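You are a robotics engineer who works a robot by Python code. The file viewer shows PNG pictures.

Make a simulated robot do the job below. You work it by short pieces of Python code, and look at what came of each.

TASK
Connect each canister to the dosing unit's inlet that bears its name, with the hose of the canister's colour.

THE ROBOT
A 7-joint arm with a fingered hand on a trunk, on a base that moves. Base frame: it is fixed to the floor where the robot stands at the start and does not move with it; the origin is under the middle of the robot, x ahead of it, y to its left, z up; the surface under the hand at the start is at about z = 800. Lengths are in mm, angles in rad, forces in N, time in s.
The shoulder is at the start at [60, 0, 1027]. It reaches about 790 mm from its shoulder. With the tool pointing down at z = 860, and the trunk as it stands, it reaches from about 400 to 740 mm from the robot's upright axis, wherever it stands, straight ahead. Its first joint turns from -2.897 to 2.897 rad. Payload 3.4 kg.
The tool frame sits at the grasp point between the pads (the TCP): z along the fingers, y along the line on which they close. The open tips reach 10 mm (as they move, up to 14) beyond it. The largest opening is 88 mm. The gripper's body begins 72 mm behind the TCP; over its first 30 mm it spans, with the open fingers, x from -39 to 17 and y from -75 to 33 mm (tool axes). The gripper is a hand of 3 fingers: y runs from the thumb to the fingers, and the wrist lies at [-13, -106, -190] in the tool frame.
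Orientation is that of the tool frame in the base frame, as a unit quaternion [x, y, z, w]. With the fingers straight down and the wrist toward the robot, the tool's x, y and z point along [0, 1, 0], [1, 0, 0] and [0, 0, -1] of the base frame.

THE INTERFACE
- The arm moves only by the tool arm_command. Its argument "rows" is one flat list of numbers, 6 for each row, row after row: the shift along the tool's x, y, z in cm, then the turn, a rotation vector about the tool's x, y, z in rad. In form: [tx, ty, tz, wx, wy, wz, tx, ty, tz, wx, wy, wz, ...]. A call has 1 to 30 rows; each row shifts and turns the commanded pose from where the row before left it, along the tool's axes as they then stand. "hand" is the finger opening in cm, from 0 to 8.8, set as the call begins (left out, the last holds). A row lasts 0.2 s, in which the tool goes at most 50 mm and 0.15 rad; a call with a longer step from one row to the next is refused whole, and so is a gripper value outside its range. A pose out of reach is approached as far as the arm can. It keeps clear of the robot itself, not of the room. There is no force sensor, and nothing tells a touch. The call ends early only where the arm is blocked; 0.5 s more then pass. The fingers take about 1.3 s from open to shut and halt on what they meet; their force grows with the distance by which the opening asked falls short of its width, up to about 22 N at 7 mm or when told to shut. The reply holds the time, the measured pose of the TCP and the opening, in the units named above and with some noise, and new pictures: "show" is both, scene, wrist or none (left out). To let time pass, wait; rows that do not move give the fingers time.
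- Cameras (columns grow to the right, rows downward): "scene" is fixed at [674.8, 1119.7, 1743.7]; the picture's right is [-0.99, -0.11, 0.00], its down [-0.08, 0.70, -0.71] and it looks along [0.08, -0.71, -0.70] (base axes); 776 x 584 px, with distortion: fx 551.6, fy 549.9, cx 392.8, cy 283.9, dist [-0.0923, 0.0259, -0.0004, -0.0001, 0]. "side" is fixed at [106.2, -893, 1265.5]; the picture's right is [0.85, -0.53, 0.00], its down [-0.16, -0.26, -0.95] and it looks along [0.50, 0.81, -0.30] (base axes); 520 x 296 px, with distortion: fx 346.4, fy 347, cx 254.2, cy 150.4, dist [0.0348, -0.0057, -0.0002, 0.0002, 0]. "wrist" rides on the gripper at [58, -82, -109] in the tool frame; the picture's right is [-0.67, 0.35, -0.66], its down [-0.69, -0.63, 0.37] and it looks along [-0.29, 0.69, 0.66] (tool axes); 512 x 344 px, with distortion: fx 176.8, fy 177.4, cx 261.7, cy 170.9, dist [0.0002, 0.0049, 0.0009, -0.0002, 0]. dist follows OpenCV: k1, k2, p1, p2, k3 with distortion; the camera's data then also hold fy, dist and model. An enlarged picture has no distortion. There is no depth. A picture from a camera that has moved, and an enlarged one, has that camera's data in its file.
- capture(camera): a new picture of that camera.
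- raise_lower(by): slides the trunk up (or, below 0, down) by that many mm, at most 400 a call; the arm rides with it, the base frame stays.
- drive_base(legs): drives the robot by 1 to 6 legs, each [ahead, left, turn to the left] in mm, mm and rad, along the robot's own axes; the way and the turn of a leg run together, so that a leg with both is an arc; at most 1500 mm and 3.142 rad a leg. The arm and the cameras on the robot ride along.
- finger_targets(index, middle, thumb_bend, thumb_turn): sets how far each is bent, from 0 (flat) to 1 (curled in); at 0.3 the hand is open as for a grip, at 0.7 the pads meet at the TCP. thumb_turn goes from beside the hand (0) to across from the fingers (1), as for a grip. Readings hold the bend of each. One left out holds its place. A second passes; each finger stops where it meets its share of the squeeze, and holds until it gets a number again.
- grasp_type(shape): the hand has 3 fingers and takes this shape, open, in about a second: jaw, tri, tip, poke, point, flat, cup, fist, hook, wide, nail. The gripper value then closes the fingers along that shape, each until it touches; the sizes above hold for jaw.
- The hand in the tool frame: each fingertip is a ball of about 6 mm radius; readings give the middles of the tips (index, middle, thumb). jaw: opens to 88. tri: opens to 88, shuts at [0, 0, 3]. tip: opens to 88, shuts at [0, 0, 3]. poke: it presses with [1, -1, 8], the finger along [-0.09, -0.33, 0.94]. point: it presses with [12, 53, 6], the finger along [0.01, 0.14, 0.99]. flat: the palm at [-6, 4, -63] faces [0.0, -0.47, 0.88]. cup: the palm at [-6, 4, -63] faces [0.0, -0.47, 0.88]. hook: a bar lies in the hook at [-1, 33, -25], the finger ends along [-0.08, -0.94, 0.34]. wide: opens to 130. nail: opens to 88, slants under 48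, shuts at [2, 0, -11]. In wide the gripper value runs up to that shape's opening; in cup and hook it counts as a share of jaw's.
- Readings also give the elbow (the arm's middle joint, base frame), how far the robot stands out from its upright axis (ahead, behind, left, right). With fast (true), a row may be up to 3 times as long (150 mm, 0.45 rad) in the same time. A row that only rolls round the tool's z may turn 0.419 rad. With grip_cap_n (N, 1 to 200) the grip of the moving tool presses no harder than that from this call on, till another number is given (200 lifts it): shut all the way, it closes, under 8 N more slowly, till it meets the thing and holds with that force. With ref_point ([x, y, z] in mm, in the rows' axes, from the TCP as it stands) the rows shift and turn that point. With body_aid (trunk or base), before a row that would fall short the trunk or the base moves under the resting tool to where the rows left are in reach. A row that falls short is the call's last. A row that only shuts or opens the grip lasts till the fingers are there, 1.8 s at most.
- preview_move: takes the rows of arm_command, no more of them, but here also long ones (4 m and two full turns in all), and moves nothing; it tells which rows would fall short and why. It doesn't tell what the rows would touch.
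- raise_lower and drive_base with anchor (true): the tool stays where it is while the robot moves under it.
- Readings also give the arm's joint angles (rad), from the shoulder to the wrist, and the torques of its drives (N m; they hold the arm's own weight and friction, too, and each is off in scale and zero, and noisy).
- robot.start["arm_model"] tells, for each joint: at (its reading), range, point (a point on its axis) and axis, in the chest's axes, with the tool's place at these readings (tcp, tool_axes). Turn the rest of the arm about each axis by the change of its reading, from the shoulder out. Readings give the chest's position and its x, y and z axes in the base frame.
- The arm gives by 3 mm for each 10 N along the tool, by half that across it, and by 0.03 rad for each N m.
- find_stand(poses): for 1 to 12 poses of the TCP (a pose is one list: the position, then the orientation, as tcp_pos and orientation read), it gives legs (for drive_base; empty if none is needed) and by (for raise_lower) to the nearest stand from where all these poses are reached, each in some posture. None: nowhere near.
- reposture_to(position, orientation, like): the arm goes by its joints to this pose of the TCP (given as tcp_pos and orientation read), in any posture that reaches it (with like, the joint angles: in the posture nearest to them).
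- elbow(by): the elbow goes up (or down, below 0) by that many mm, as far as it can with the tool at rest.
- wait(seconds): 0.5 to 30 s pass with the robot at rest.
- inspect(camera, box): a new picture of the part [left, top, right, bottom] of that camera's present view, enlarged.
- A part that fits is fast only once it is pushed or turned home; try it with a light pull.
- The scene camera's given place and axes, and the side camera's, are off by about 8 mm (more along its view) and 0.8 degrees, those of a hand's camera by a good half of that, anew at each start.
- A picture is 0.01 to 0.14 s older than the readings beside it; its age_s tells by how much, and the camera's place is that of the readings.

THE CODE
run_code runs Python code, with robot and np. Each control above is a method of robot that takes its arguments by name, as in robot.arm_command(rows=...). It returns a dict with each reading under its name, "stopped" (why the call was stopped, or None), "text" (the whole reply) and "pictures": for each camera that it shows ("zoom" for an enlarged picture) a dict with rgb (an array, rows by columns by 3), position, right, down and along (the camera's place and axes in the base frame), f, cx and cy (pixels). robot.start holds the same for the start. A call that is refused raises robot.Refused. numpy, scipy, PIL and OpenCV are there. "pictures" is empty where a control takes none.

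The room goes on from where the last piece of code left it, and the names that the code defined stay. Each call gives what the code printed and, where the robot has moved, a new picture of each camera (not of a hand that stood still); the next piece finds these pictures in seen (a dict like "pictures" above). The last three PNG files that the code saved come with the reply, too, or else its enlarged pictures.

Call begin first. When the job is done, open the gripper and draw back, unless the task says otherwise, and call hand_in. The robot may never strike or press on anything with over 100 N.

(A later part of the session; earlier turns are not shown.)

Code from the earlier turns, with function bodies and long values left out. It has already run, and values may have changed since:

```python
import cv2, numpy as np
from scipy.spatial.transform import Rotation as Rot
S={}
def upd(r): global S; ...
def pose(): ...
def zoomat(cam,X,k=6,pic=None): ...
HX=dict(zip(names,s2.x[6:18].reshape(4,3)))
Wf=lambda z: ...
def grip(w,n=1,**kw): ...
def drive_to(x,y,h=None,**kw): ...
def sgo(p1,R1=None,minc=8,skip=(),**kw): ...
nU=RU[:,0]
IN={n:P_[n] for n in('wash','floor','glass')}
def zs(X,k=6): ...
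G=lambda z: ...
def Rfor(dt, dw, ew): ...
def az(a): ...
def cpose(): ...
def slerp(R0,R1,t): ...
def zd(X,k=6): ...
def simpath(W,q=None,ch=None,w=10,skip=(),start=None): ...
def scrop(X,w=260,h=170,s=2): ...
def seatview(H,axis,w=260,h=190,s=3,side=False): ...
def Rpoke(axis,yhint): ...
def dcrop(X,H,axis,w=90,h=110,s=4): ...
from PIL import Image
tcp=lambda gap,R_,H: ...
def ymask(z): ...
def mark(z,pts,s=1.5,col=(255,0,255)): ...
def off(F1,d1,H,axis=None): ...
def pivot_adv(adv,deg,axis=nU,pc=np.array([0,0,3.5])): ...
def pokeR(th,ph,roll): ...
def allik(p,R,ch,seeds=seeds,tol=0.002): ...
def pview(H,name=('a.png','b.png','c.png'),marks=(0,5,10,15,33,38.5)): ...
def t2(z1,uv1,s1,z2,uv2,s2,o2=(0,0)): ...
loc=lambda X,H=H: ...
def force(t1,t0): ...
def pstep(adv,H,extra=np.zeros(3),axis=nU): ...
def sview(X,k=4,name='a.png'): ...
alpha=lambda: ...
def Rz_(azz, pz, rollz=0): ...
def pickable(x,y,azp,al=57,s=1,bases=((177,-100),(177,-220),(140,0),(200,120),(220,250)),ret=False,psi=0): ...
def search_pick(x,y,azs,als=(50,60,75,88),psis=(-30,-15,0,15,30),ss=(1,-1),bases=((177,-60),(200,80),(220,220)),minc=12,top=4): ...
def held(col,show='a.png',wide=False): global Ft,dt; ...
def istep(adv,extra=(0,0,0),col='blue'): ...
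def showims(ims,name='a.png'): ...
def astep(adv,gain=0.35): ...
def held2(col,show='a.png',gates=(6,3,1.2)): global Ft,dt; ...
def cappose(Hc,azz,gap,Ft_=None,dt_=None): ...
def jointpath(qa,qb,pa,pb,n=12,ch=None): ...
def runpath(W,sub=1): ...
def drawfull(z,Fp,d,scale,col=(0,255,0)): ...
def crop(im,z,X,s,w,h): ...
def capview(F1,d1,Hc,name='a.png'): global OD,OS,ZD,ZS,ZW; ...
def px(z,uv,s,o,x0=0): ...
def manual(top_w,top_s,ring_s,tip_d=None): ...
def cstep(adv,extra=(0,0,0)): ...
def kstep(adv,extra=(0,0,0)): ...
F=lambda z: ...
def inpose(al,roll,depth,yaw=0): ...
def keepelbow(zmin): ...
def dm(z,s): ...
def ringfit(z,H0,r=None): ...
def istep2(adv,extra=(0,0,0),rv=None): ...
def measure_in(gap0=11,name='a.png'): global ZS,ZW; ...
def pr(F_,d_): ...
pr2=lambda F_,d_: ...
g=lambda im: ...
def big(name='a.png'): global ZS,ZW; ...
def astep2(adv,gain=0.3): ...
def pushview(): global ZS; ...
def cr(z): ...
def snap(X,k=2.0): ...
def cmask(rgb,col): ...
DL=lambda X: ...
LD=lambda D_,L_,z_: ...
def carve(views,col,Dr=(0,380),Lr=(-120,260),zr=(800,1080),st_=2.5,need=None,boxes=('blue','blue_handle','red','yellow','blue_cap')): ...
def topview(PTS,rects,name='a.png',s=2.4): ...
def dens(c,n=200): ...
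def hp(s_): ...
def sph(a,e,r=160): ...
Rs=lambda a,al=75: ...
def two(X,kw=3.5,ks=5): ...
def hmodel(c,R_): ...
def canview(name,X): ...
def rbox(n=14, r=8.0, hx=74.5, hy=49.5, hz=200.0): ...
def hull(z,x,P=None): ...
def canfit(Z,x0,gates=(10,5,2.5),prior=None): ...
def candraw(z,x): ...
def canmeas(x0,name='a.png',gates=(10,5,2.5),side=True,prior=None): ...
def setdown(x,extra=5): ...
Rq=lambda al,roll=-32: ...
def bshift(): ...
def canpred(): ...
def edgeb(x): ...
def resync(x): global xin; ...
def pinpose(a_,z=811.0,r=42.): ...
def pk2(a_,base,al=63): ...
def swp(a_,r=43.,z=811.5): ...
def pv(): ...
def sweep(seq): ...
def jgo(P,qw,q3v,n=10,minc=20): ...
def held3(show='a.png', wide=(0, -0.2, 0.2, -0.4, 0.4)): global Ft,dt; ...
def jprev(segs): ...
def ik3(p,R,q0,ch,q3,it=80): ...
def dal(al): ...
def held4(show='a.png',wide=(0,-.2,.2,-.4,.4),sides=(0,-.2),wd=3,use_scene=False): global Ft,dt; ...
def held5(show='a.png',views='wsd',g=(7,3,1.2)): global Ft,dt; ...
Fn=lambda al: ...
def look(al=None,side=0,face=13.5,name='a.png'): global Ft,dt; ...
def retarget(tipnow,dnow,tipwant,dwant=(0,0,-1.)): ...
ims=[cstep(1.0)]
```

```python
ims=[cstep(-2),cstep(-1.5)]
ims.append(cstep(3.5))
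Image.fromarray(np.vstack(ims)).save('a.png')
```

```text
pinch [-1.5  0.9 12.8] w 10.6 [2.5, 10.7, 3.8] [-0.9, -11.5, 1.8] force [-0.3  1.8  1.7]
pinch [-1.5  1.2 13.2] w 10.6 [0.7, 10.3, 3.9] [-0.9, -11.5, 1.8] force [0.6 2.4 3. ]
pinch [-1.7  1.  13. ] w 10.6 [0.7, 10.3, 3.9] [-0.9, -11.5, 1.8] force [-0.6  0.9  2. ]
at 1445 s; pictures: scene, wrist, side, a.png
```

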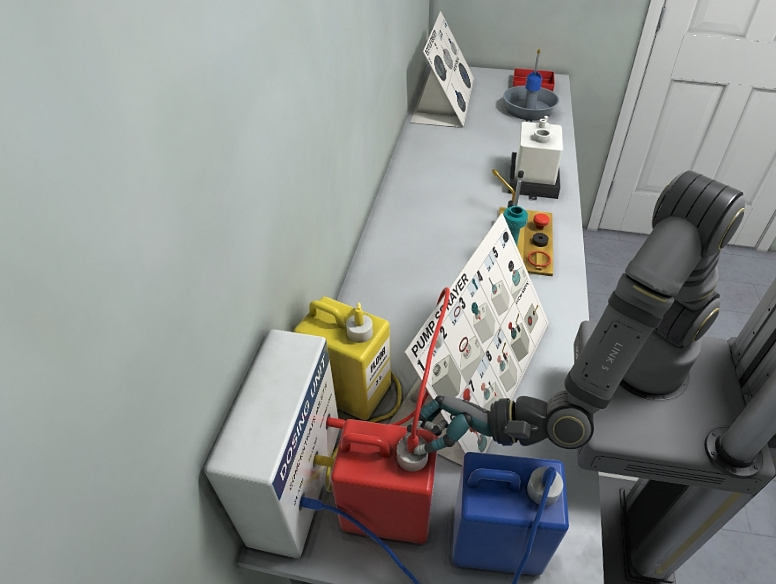

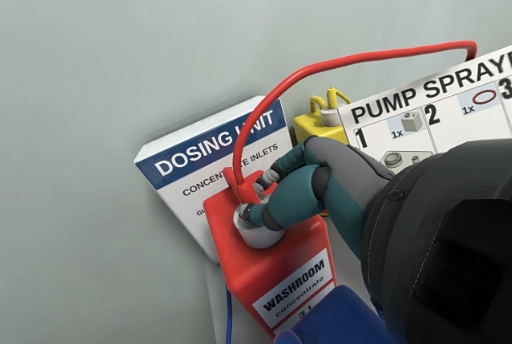

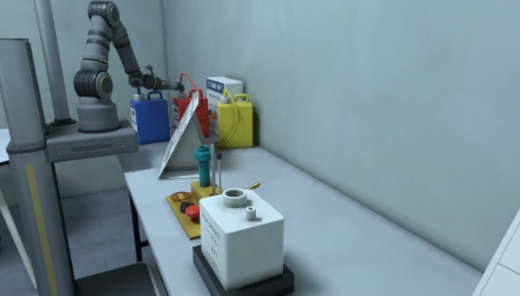

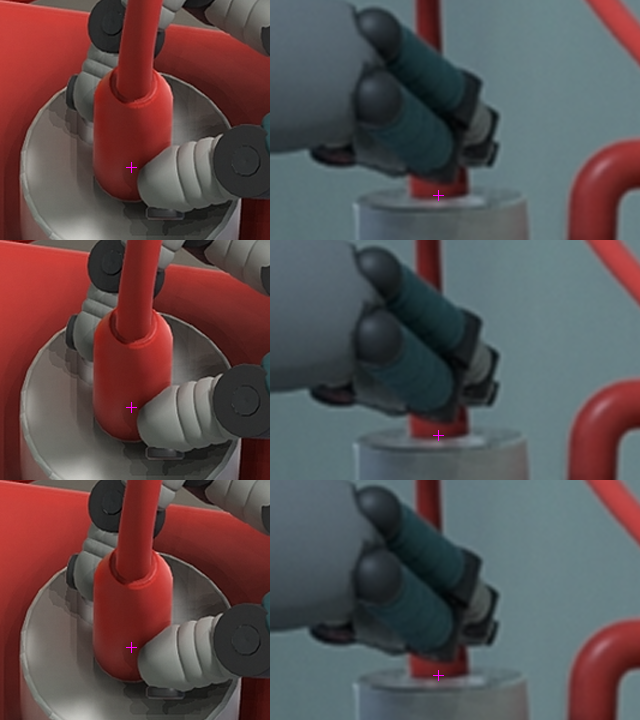

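```python
grip(32,n=3,grip_cap_n=10); print(S['width'],S['fingertips'])
p0,R0=pose()
p1=p0-22*R0[:,2]+[0,0,14]; p2=p0-70*R0[:,2]+[0,0,70]
simpath([(p1,R0),(p2,R0)],w=32,skip=('red_cap',))
```

```text
32.1 [[0.3, 21.5, 2.9], [-6.9, -3.5, -41.1], [-0.5, -22.3, 2.4]]
[ 679.  708. 1063.] [-0.86  0.17  0.09  2.37 -1.95  0.96 -2.48] elbow [ 341.  532. 1364.] (17, 'bplug', 'h5') 0.0
[ 644.  683. 1140.] [-0.88 -0.22  0.11  2.48 -1.7   0.88 -2.82] elbow [ 269.  462. 1374.] (45, 'bplug', 'h4') 0.0
at 1447 s; pictures: scene, wrist, side
```

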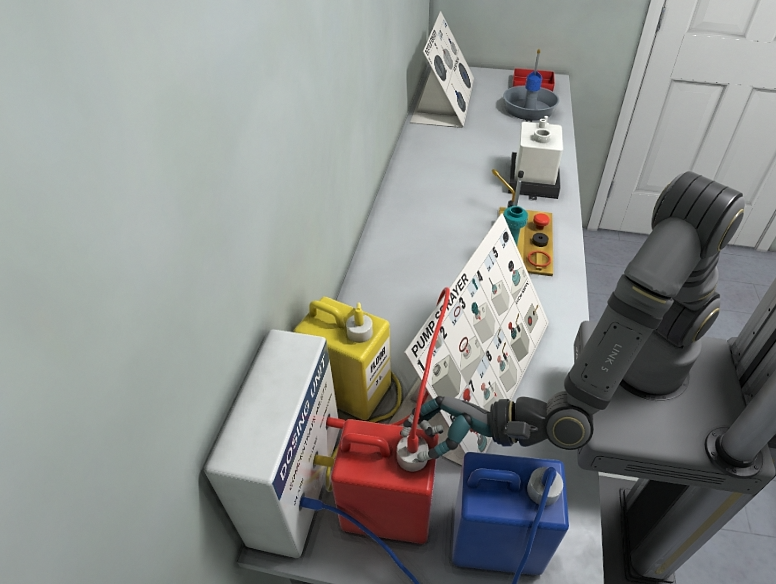

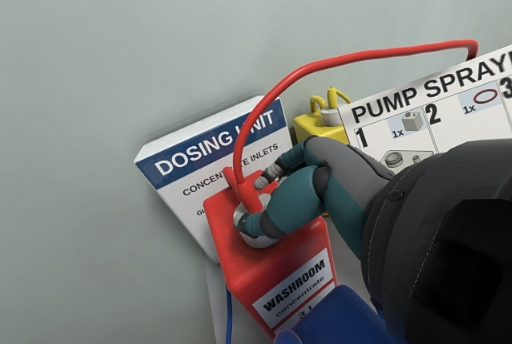

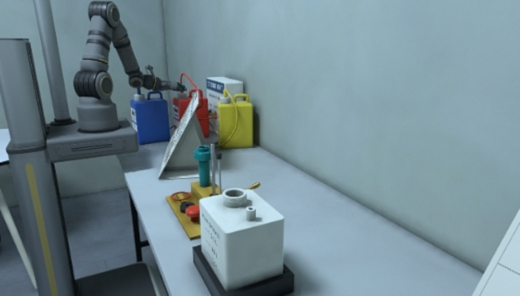

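```python
p2=np.array([635,705,1135.]); 
sgo(p1,R0,step=6,skip=('red_cap',)); sgo(p2,R0,step=12)
R3=Rz_(-25)@R0 if False else Rot.from_euler('z',-25,degrees=True).as_matrix()@R0
p3=np.array([600,740,1240.]); simpath([(p3,R3)],w=32)
```

```text
path clearance (18, 'bplug', 'h5', np.float64(0.08)) ik 0.0001 [-0.86  0.17  0.09  2.37 -1.95  0.96 -2.48]
path clearance (30, 'red_cap', 'f1', np.float64(0.08)) ik 0.0005 [-0.91 -0.16  0.15  2.44 -1.65  0.95 -2.8 ]
[ 600.  740. 1240.] [-1.03  0.05  0.31  1.84 -1.23  1.63 -2.98] elbow [ 307.  520. 1371.] (97, 'bplug', 'h3') 0.112
at 1450 s; pictures: scene, wrist, side
```

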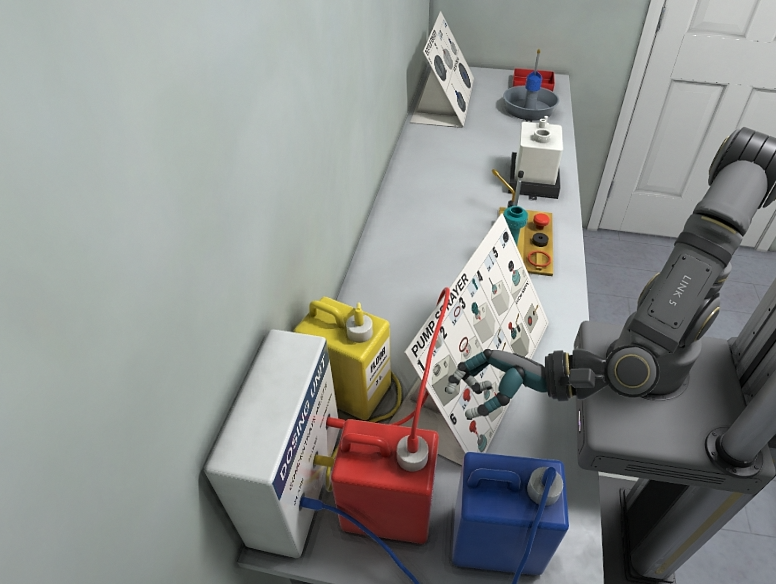

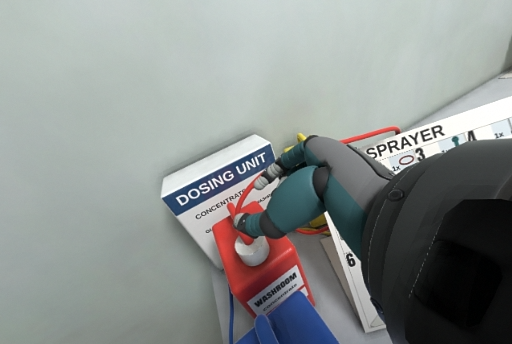

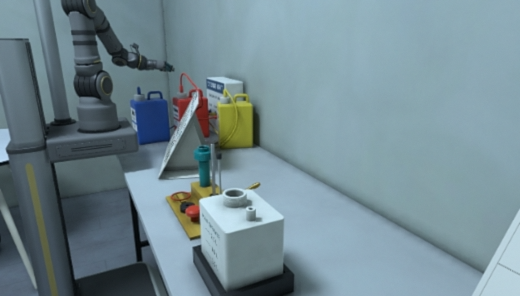

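```python
R3=Rfor(dal(90),az(105),-az(15)); R3=Rot.from_rotvec(np.radians(20)*az(105)).as_matrix()@R3; print(np.round(R3,2))
p3=np.array([630,720,1200.]); Rm=slerp(R0,R3,0.25); p4=np.array([620,700,1260.])
simpath([(p3,Rm),(p4,R3)],w=32)
sgo(p3,Rm,step=15,astep=0.08); sgo(p4,R3,step=15,astep=0.1)
def tile(pts,fn,s,W=420,H=360):
    out=[]
    for X in pts:
        z=fn(np.array(X,float)); im=cv2.resize(z['rgb'],None,fx=s,fy=s,interpolation=cv2.INTER_CUBIC); out.append(crop(im,z,np.array(X,float),s,W,H)[0])
    return np.hstack(out)
print({k:np.round(v) for k,v in HX.items()},{k:np.round(v) for k,v in IN.items()})
caps=[HX[k]+[0,0,12] for k in ('blue','red','yellow')]
Image.fromarray(np.vstack([tile(caps,zs,1.4),tile(caps,zd,4)])).save('a.png')
Image.fromarray(tile([IN[k]-15*nU*np.sign(nU[0]) for k in IN],zs,2,560,480)).save('b.png')
```

```text
[[ 0.26 -0.33  0.91]
 [-0.97 -0.09  0.24]
 [-0.   -0.94 -0.34]]
[ 630.  720. 1200.] [-0.95 -0.2   0.16  2.15 -1.17  1.03 -2.92] elbow [ 271.  465. 1374.] (96, 'blue_handle', 'f2') 0.001
[ 620.  700. 1260.] [-0.92 -0.25 -0.02  1.77 -0.32  1.14 -2.53] elbow [ 267.  452. 1373.] (149, 'blue_handle', 'f1') 0.001
path clearance (97, 'blue_handle', 'f2', np.float64(0.08)) ik 0.001 [-0.95 -0.2   0.16  2.15 -1.16  1.03 -2.92]
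path clearance (149, 'blue_handle', 'f4', np.float64(0.08)) ik 0.0 [-0.91 -0.25 -0.01  1.77 -0.32  1.14 -2.53]
{'red': array([ 698.,  721., 1026.]), 'yellow': array([ 812.,  486., 1026.]), 'wash': array([853., 619., 908.]), 'blue': array([ 507.,  754., 1026.])} {'wash': array([853., 618., 909.]), 'floor': array([860., 693., 909.]), 'glass': array([867., 768., 909.])}
at 1455 s; pictures: scene, wrist, side, a.png, b.png
```

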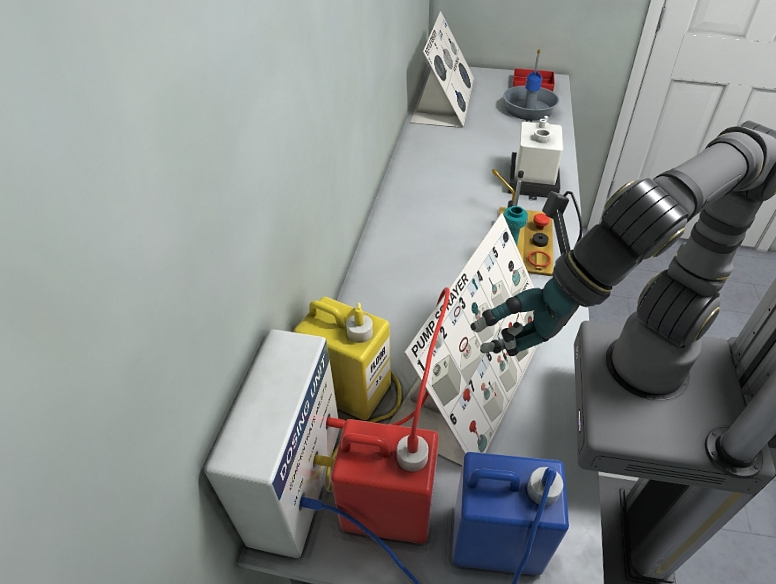

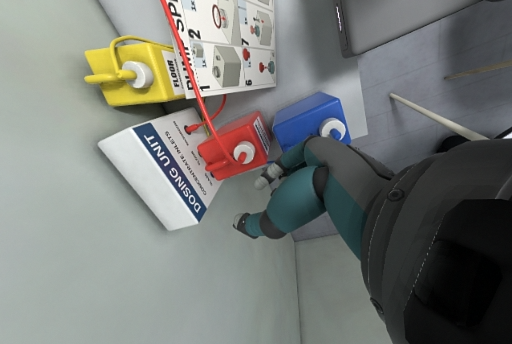

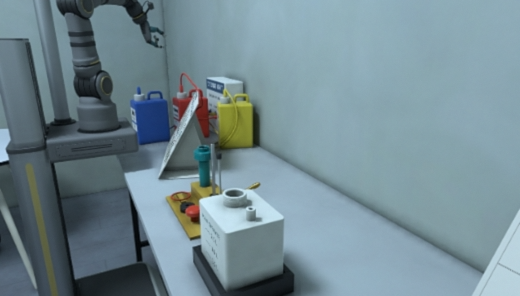

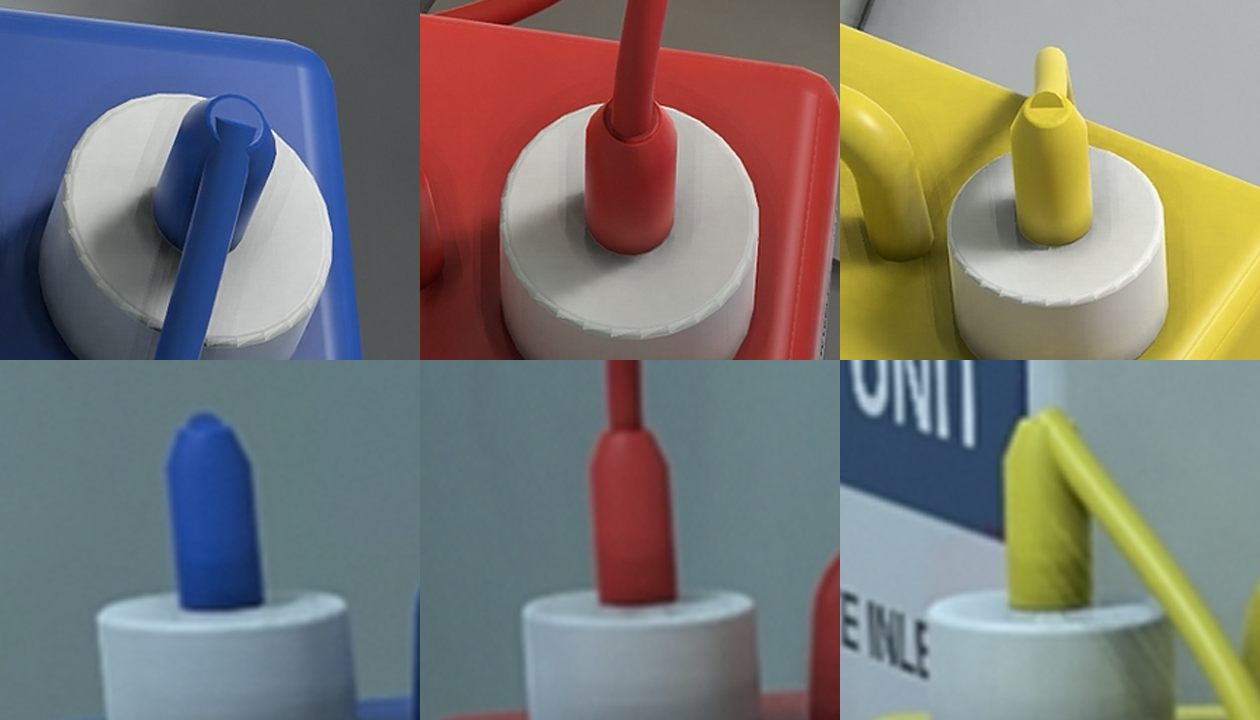

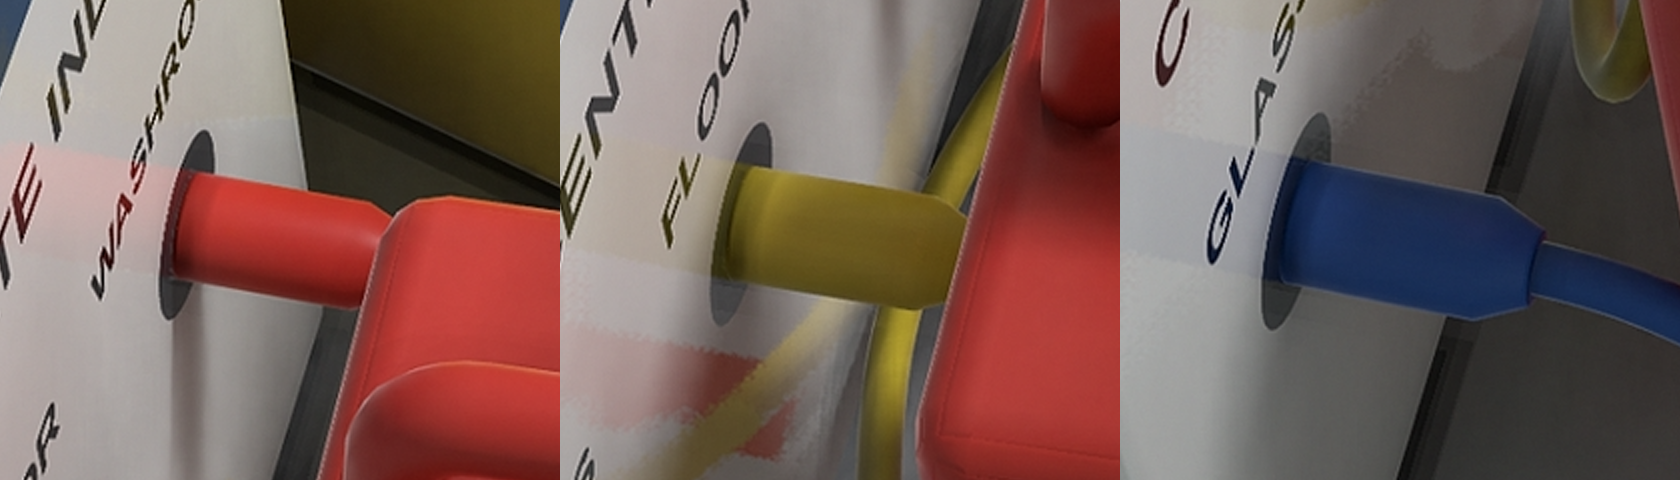

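```python
P0=robot.start['pictures']; print(P0.keys())
a0=P0['scene']['rgb']; a1=robot.capture(camera='scene')['pictures']['scene']['rgb']
up=lambda im,s:cv2.resize(im,None,fx=s,fy=s,interpolation=cv2.INTER_CUBIC)
bl=(0.5*a0+0.5*a1).astype(np.uint8)
Image.fromarray(np.hstack([up(a0[:,190:620],1.5),up(a1[:,190:620],1.5),up(bl[:,190:620],1.5)])).save('a.png')
if 'side' in P0:
    s0=P0['side']['rgb']; s1=robot.capture(camera='side')['pictures']['side']['rgb']
    Image.fromarray(np.hstack([up(s0[60:,100:320],2.9),up(s1[60:,100:320],2.9),up((0.5*s0+0.5*s1).astype(np.uint8)[60:,100:320],2.9)])).save('b.png')
```

```text
dict_keys(['scene', 'wrist', 'side'])
at 1455 s; pictures: a.png, b.png
```

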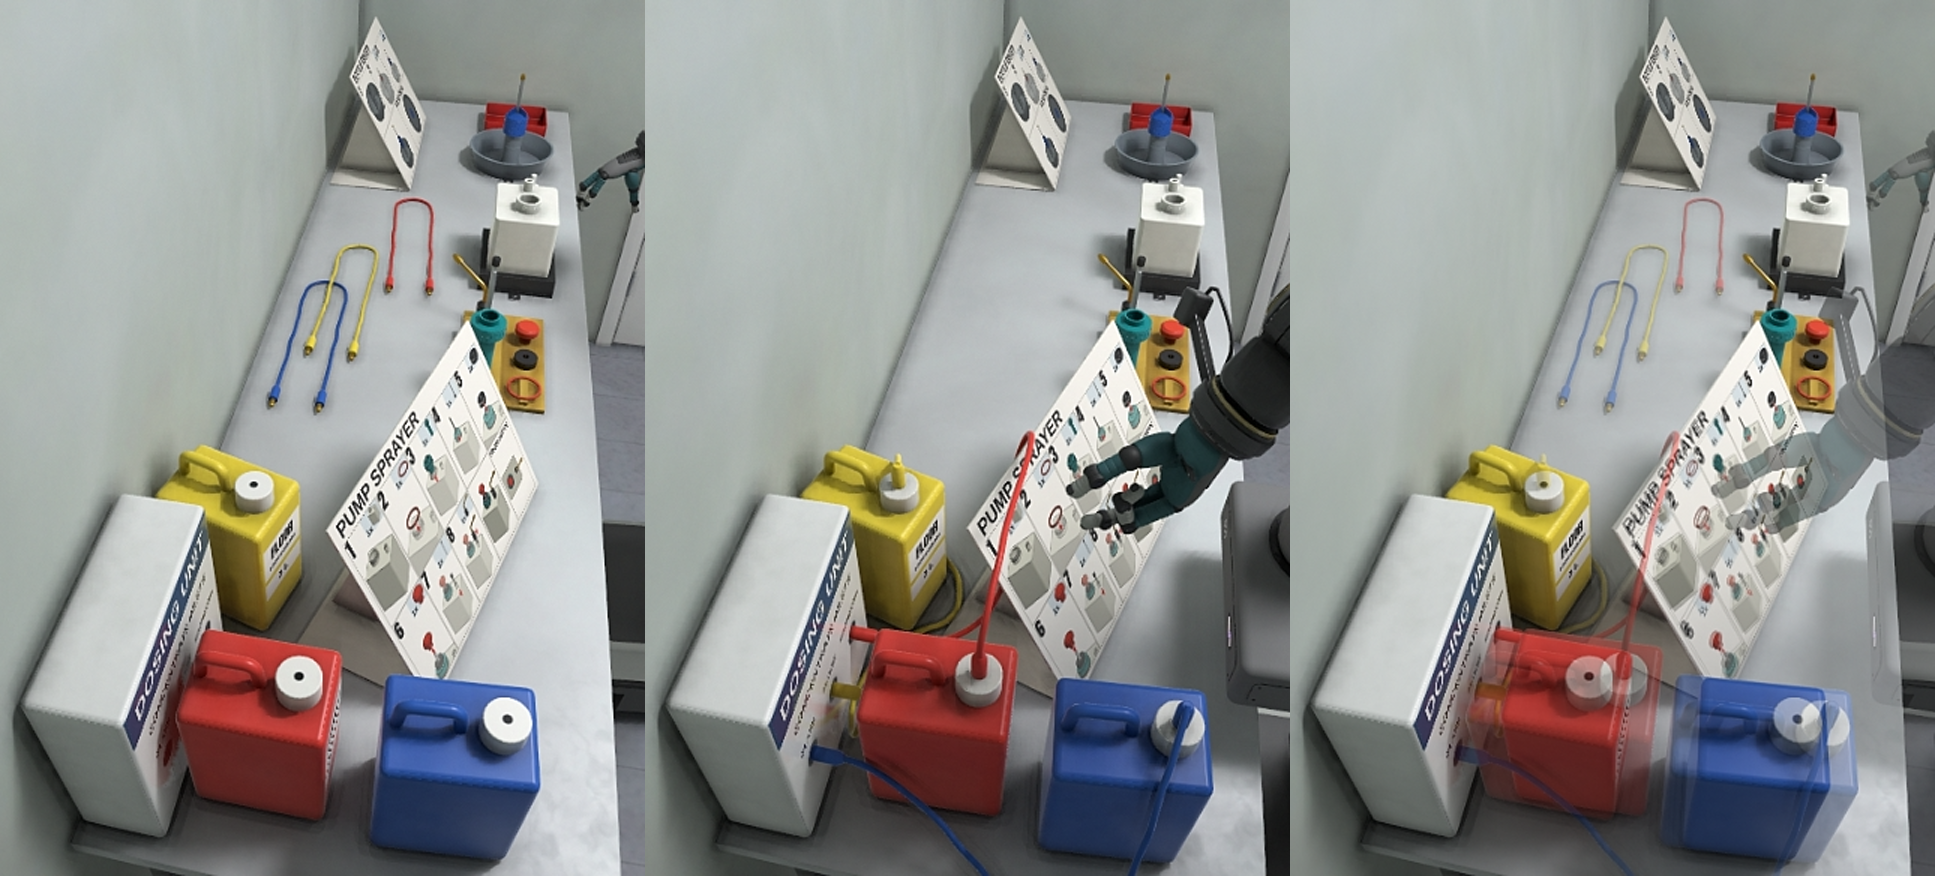

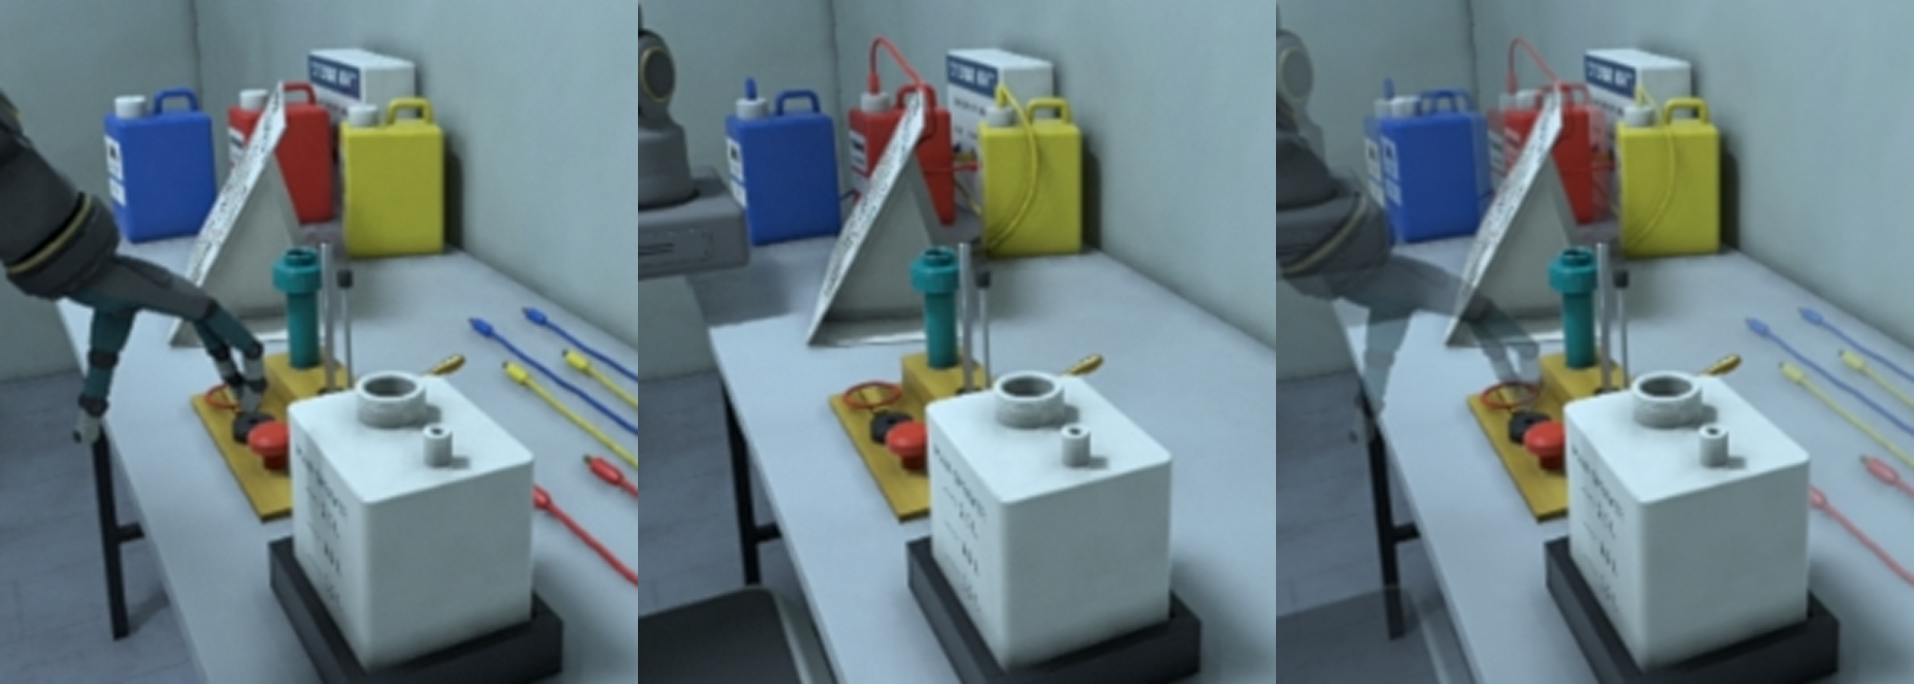

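```python
grip(88,n=5); print(S['width'])
r=drive_to(90,440); print(r['stopped'])
upd(robot.wait(seconds=10))
caps=[HX[k]+[0,0,12] for k in ('blue','red','yellow')]
Image.fromarray(np.vstack([tile(caps,zs,1.4),tile(caps,zd,4)])).save('a.png')
Image.fromarray(tile([IN[k]-15*nU*np.sign(nU[0]) for k in IN],zs,2,560,480)).save('b.png')
z=zw_=robot.capture(camera='wrist')['pictures']['wrist']; 
try:
    zb=zoomat('wrist',HX['blue']+[-30,0,-110],k=4,pic=Wf(z)); Image.fromarray(cv2.resize(zb['rgb'],None,fx=1.6,fy=1.6,interpolation=cv2.INTER_CUBIC)).save('c.png')
except Exception as ex: print(ex)
print(S['tcp_pos'],S['clock'])
```

```text
82.0
base [91.5, 444.1, -0.087] tcp [482.8, 661.8, 1259.8]
None
[481.3, 660.3, 1260.2] 1472.9
at 1475 s; pictures: scene, wrist, side, a.png, b.png, c.png
```

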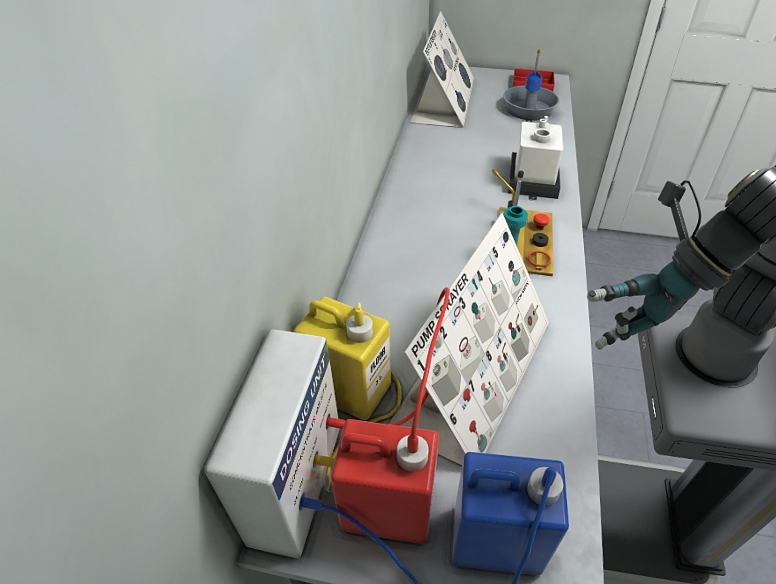

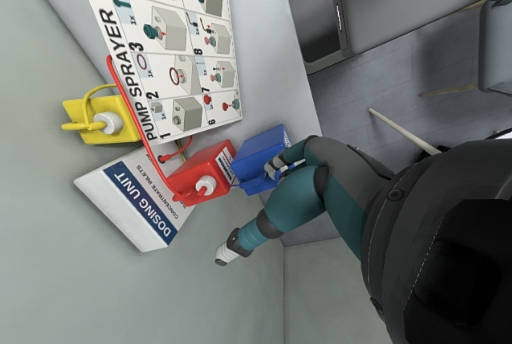

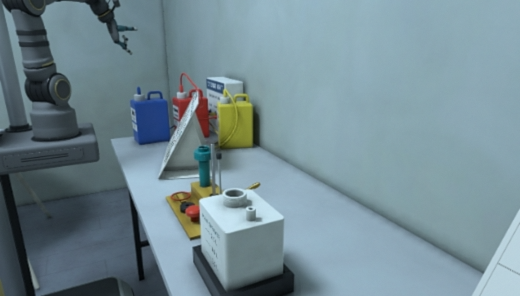

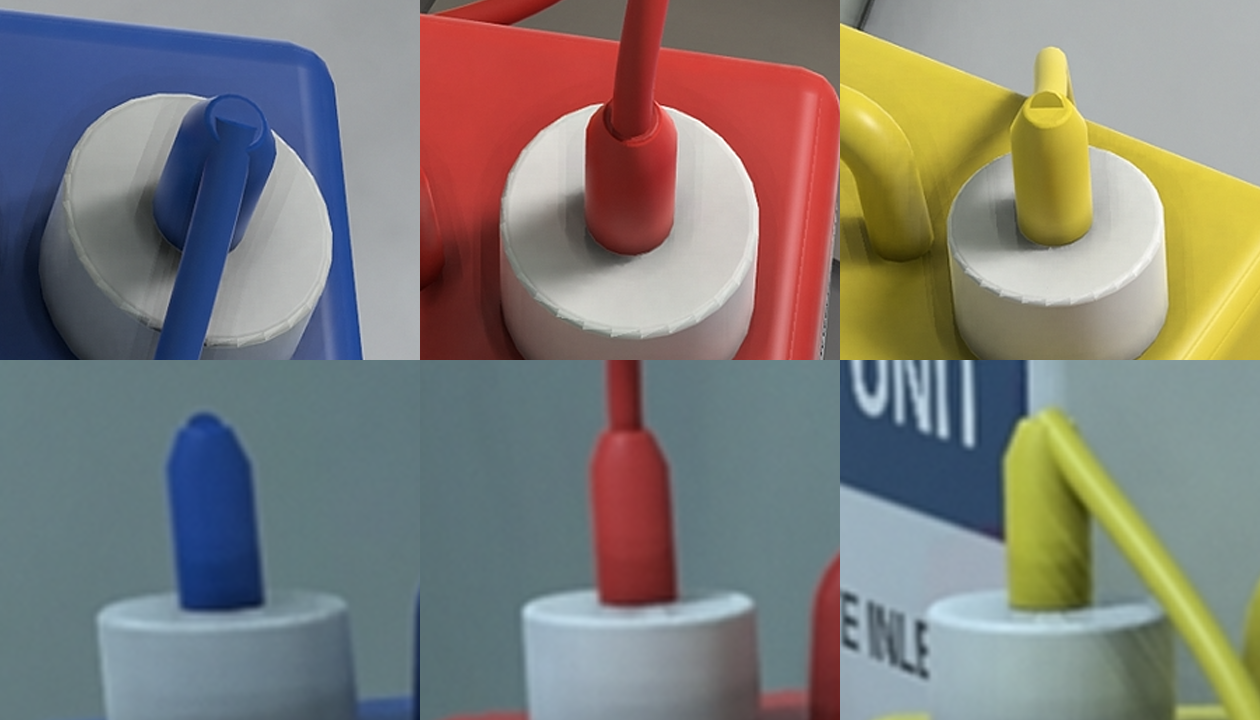

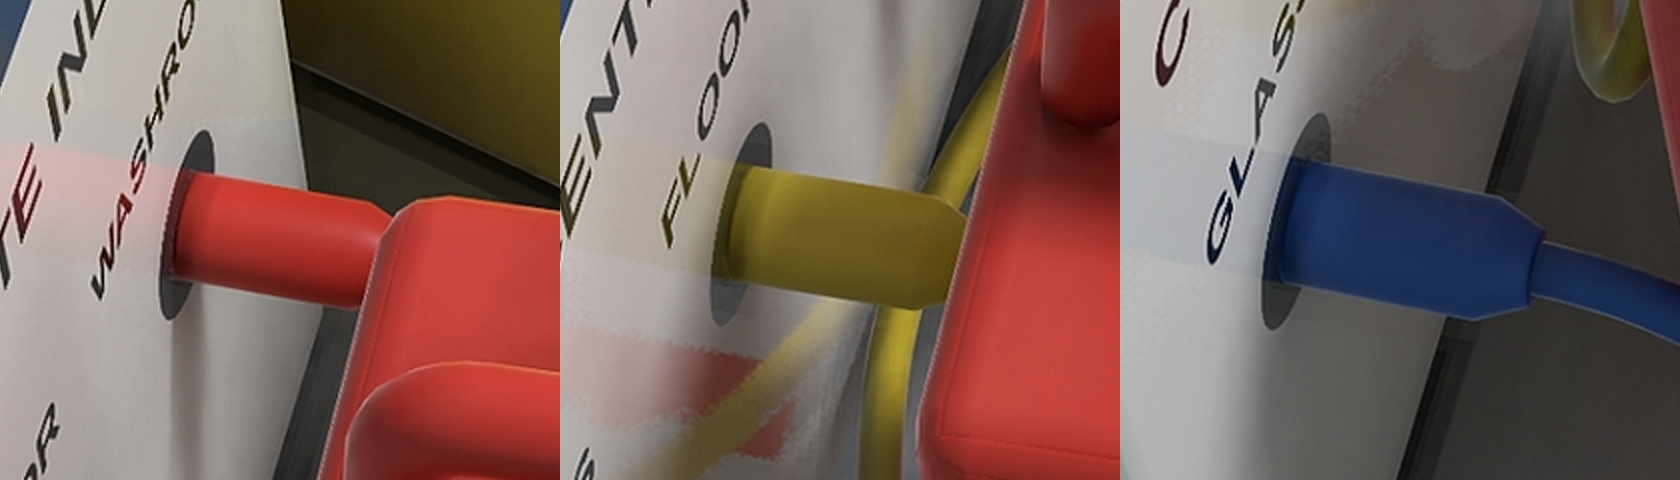

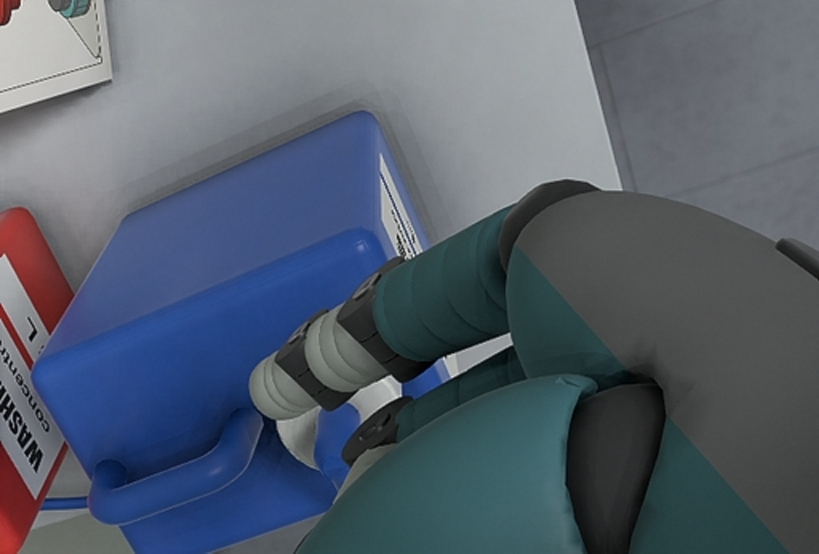

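Request:
hand_in()

```text
Handed in.
```

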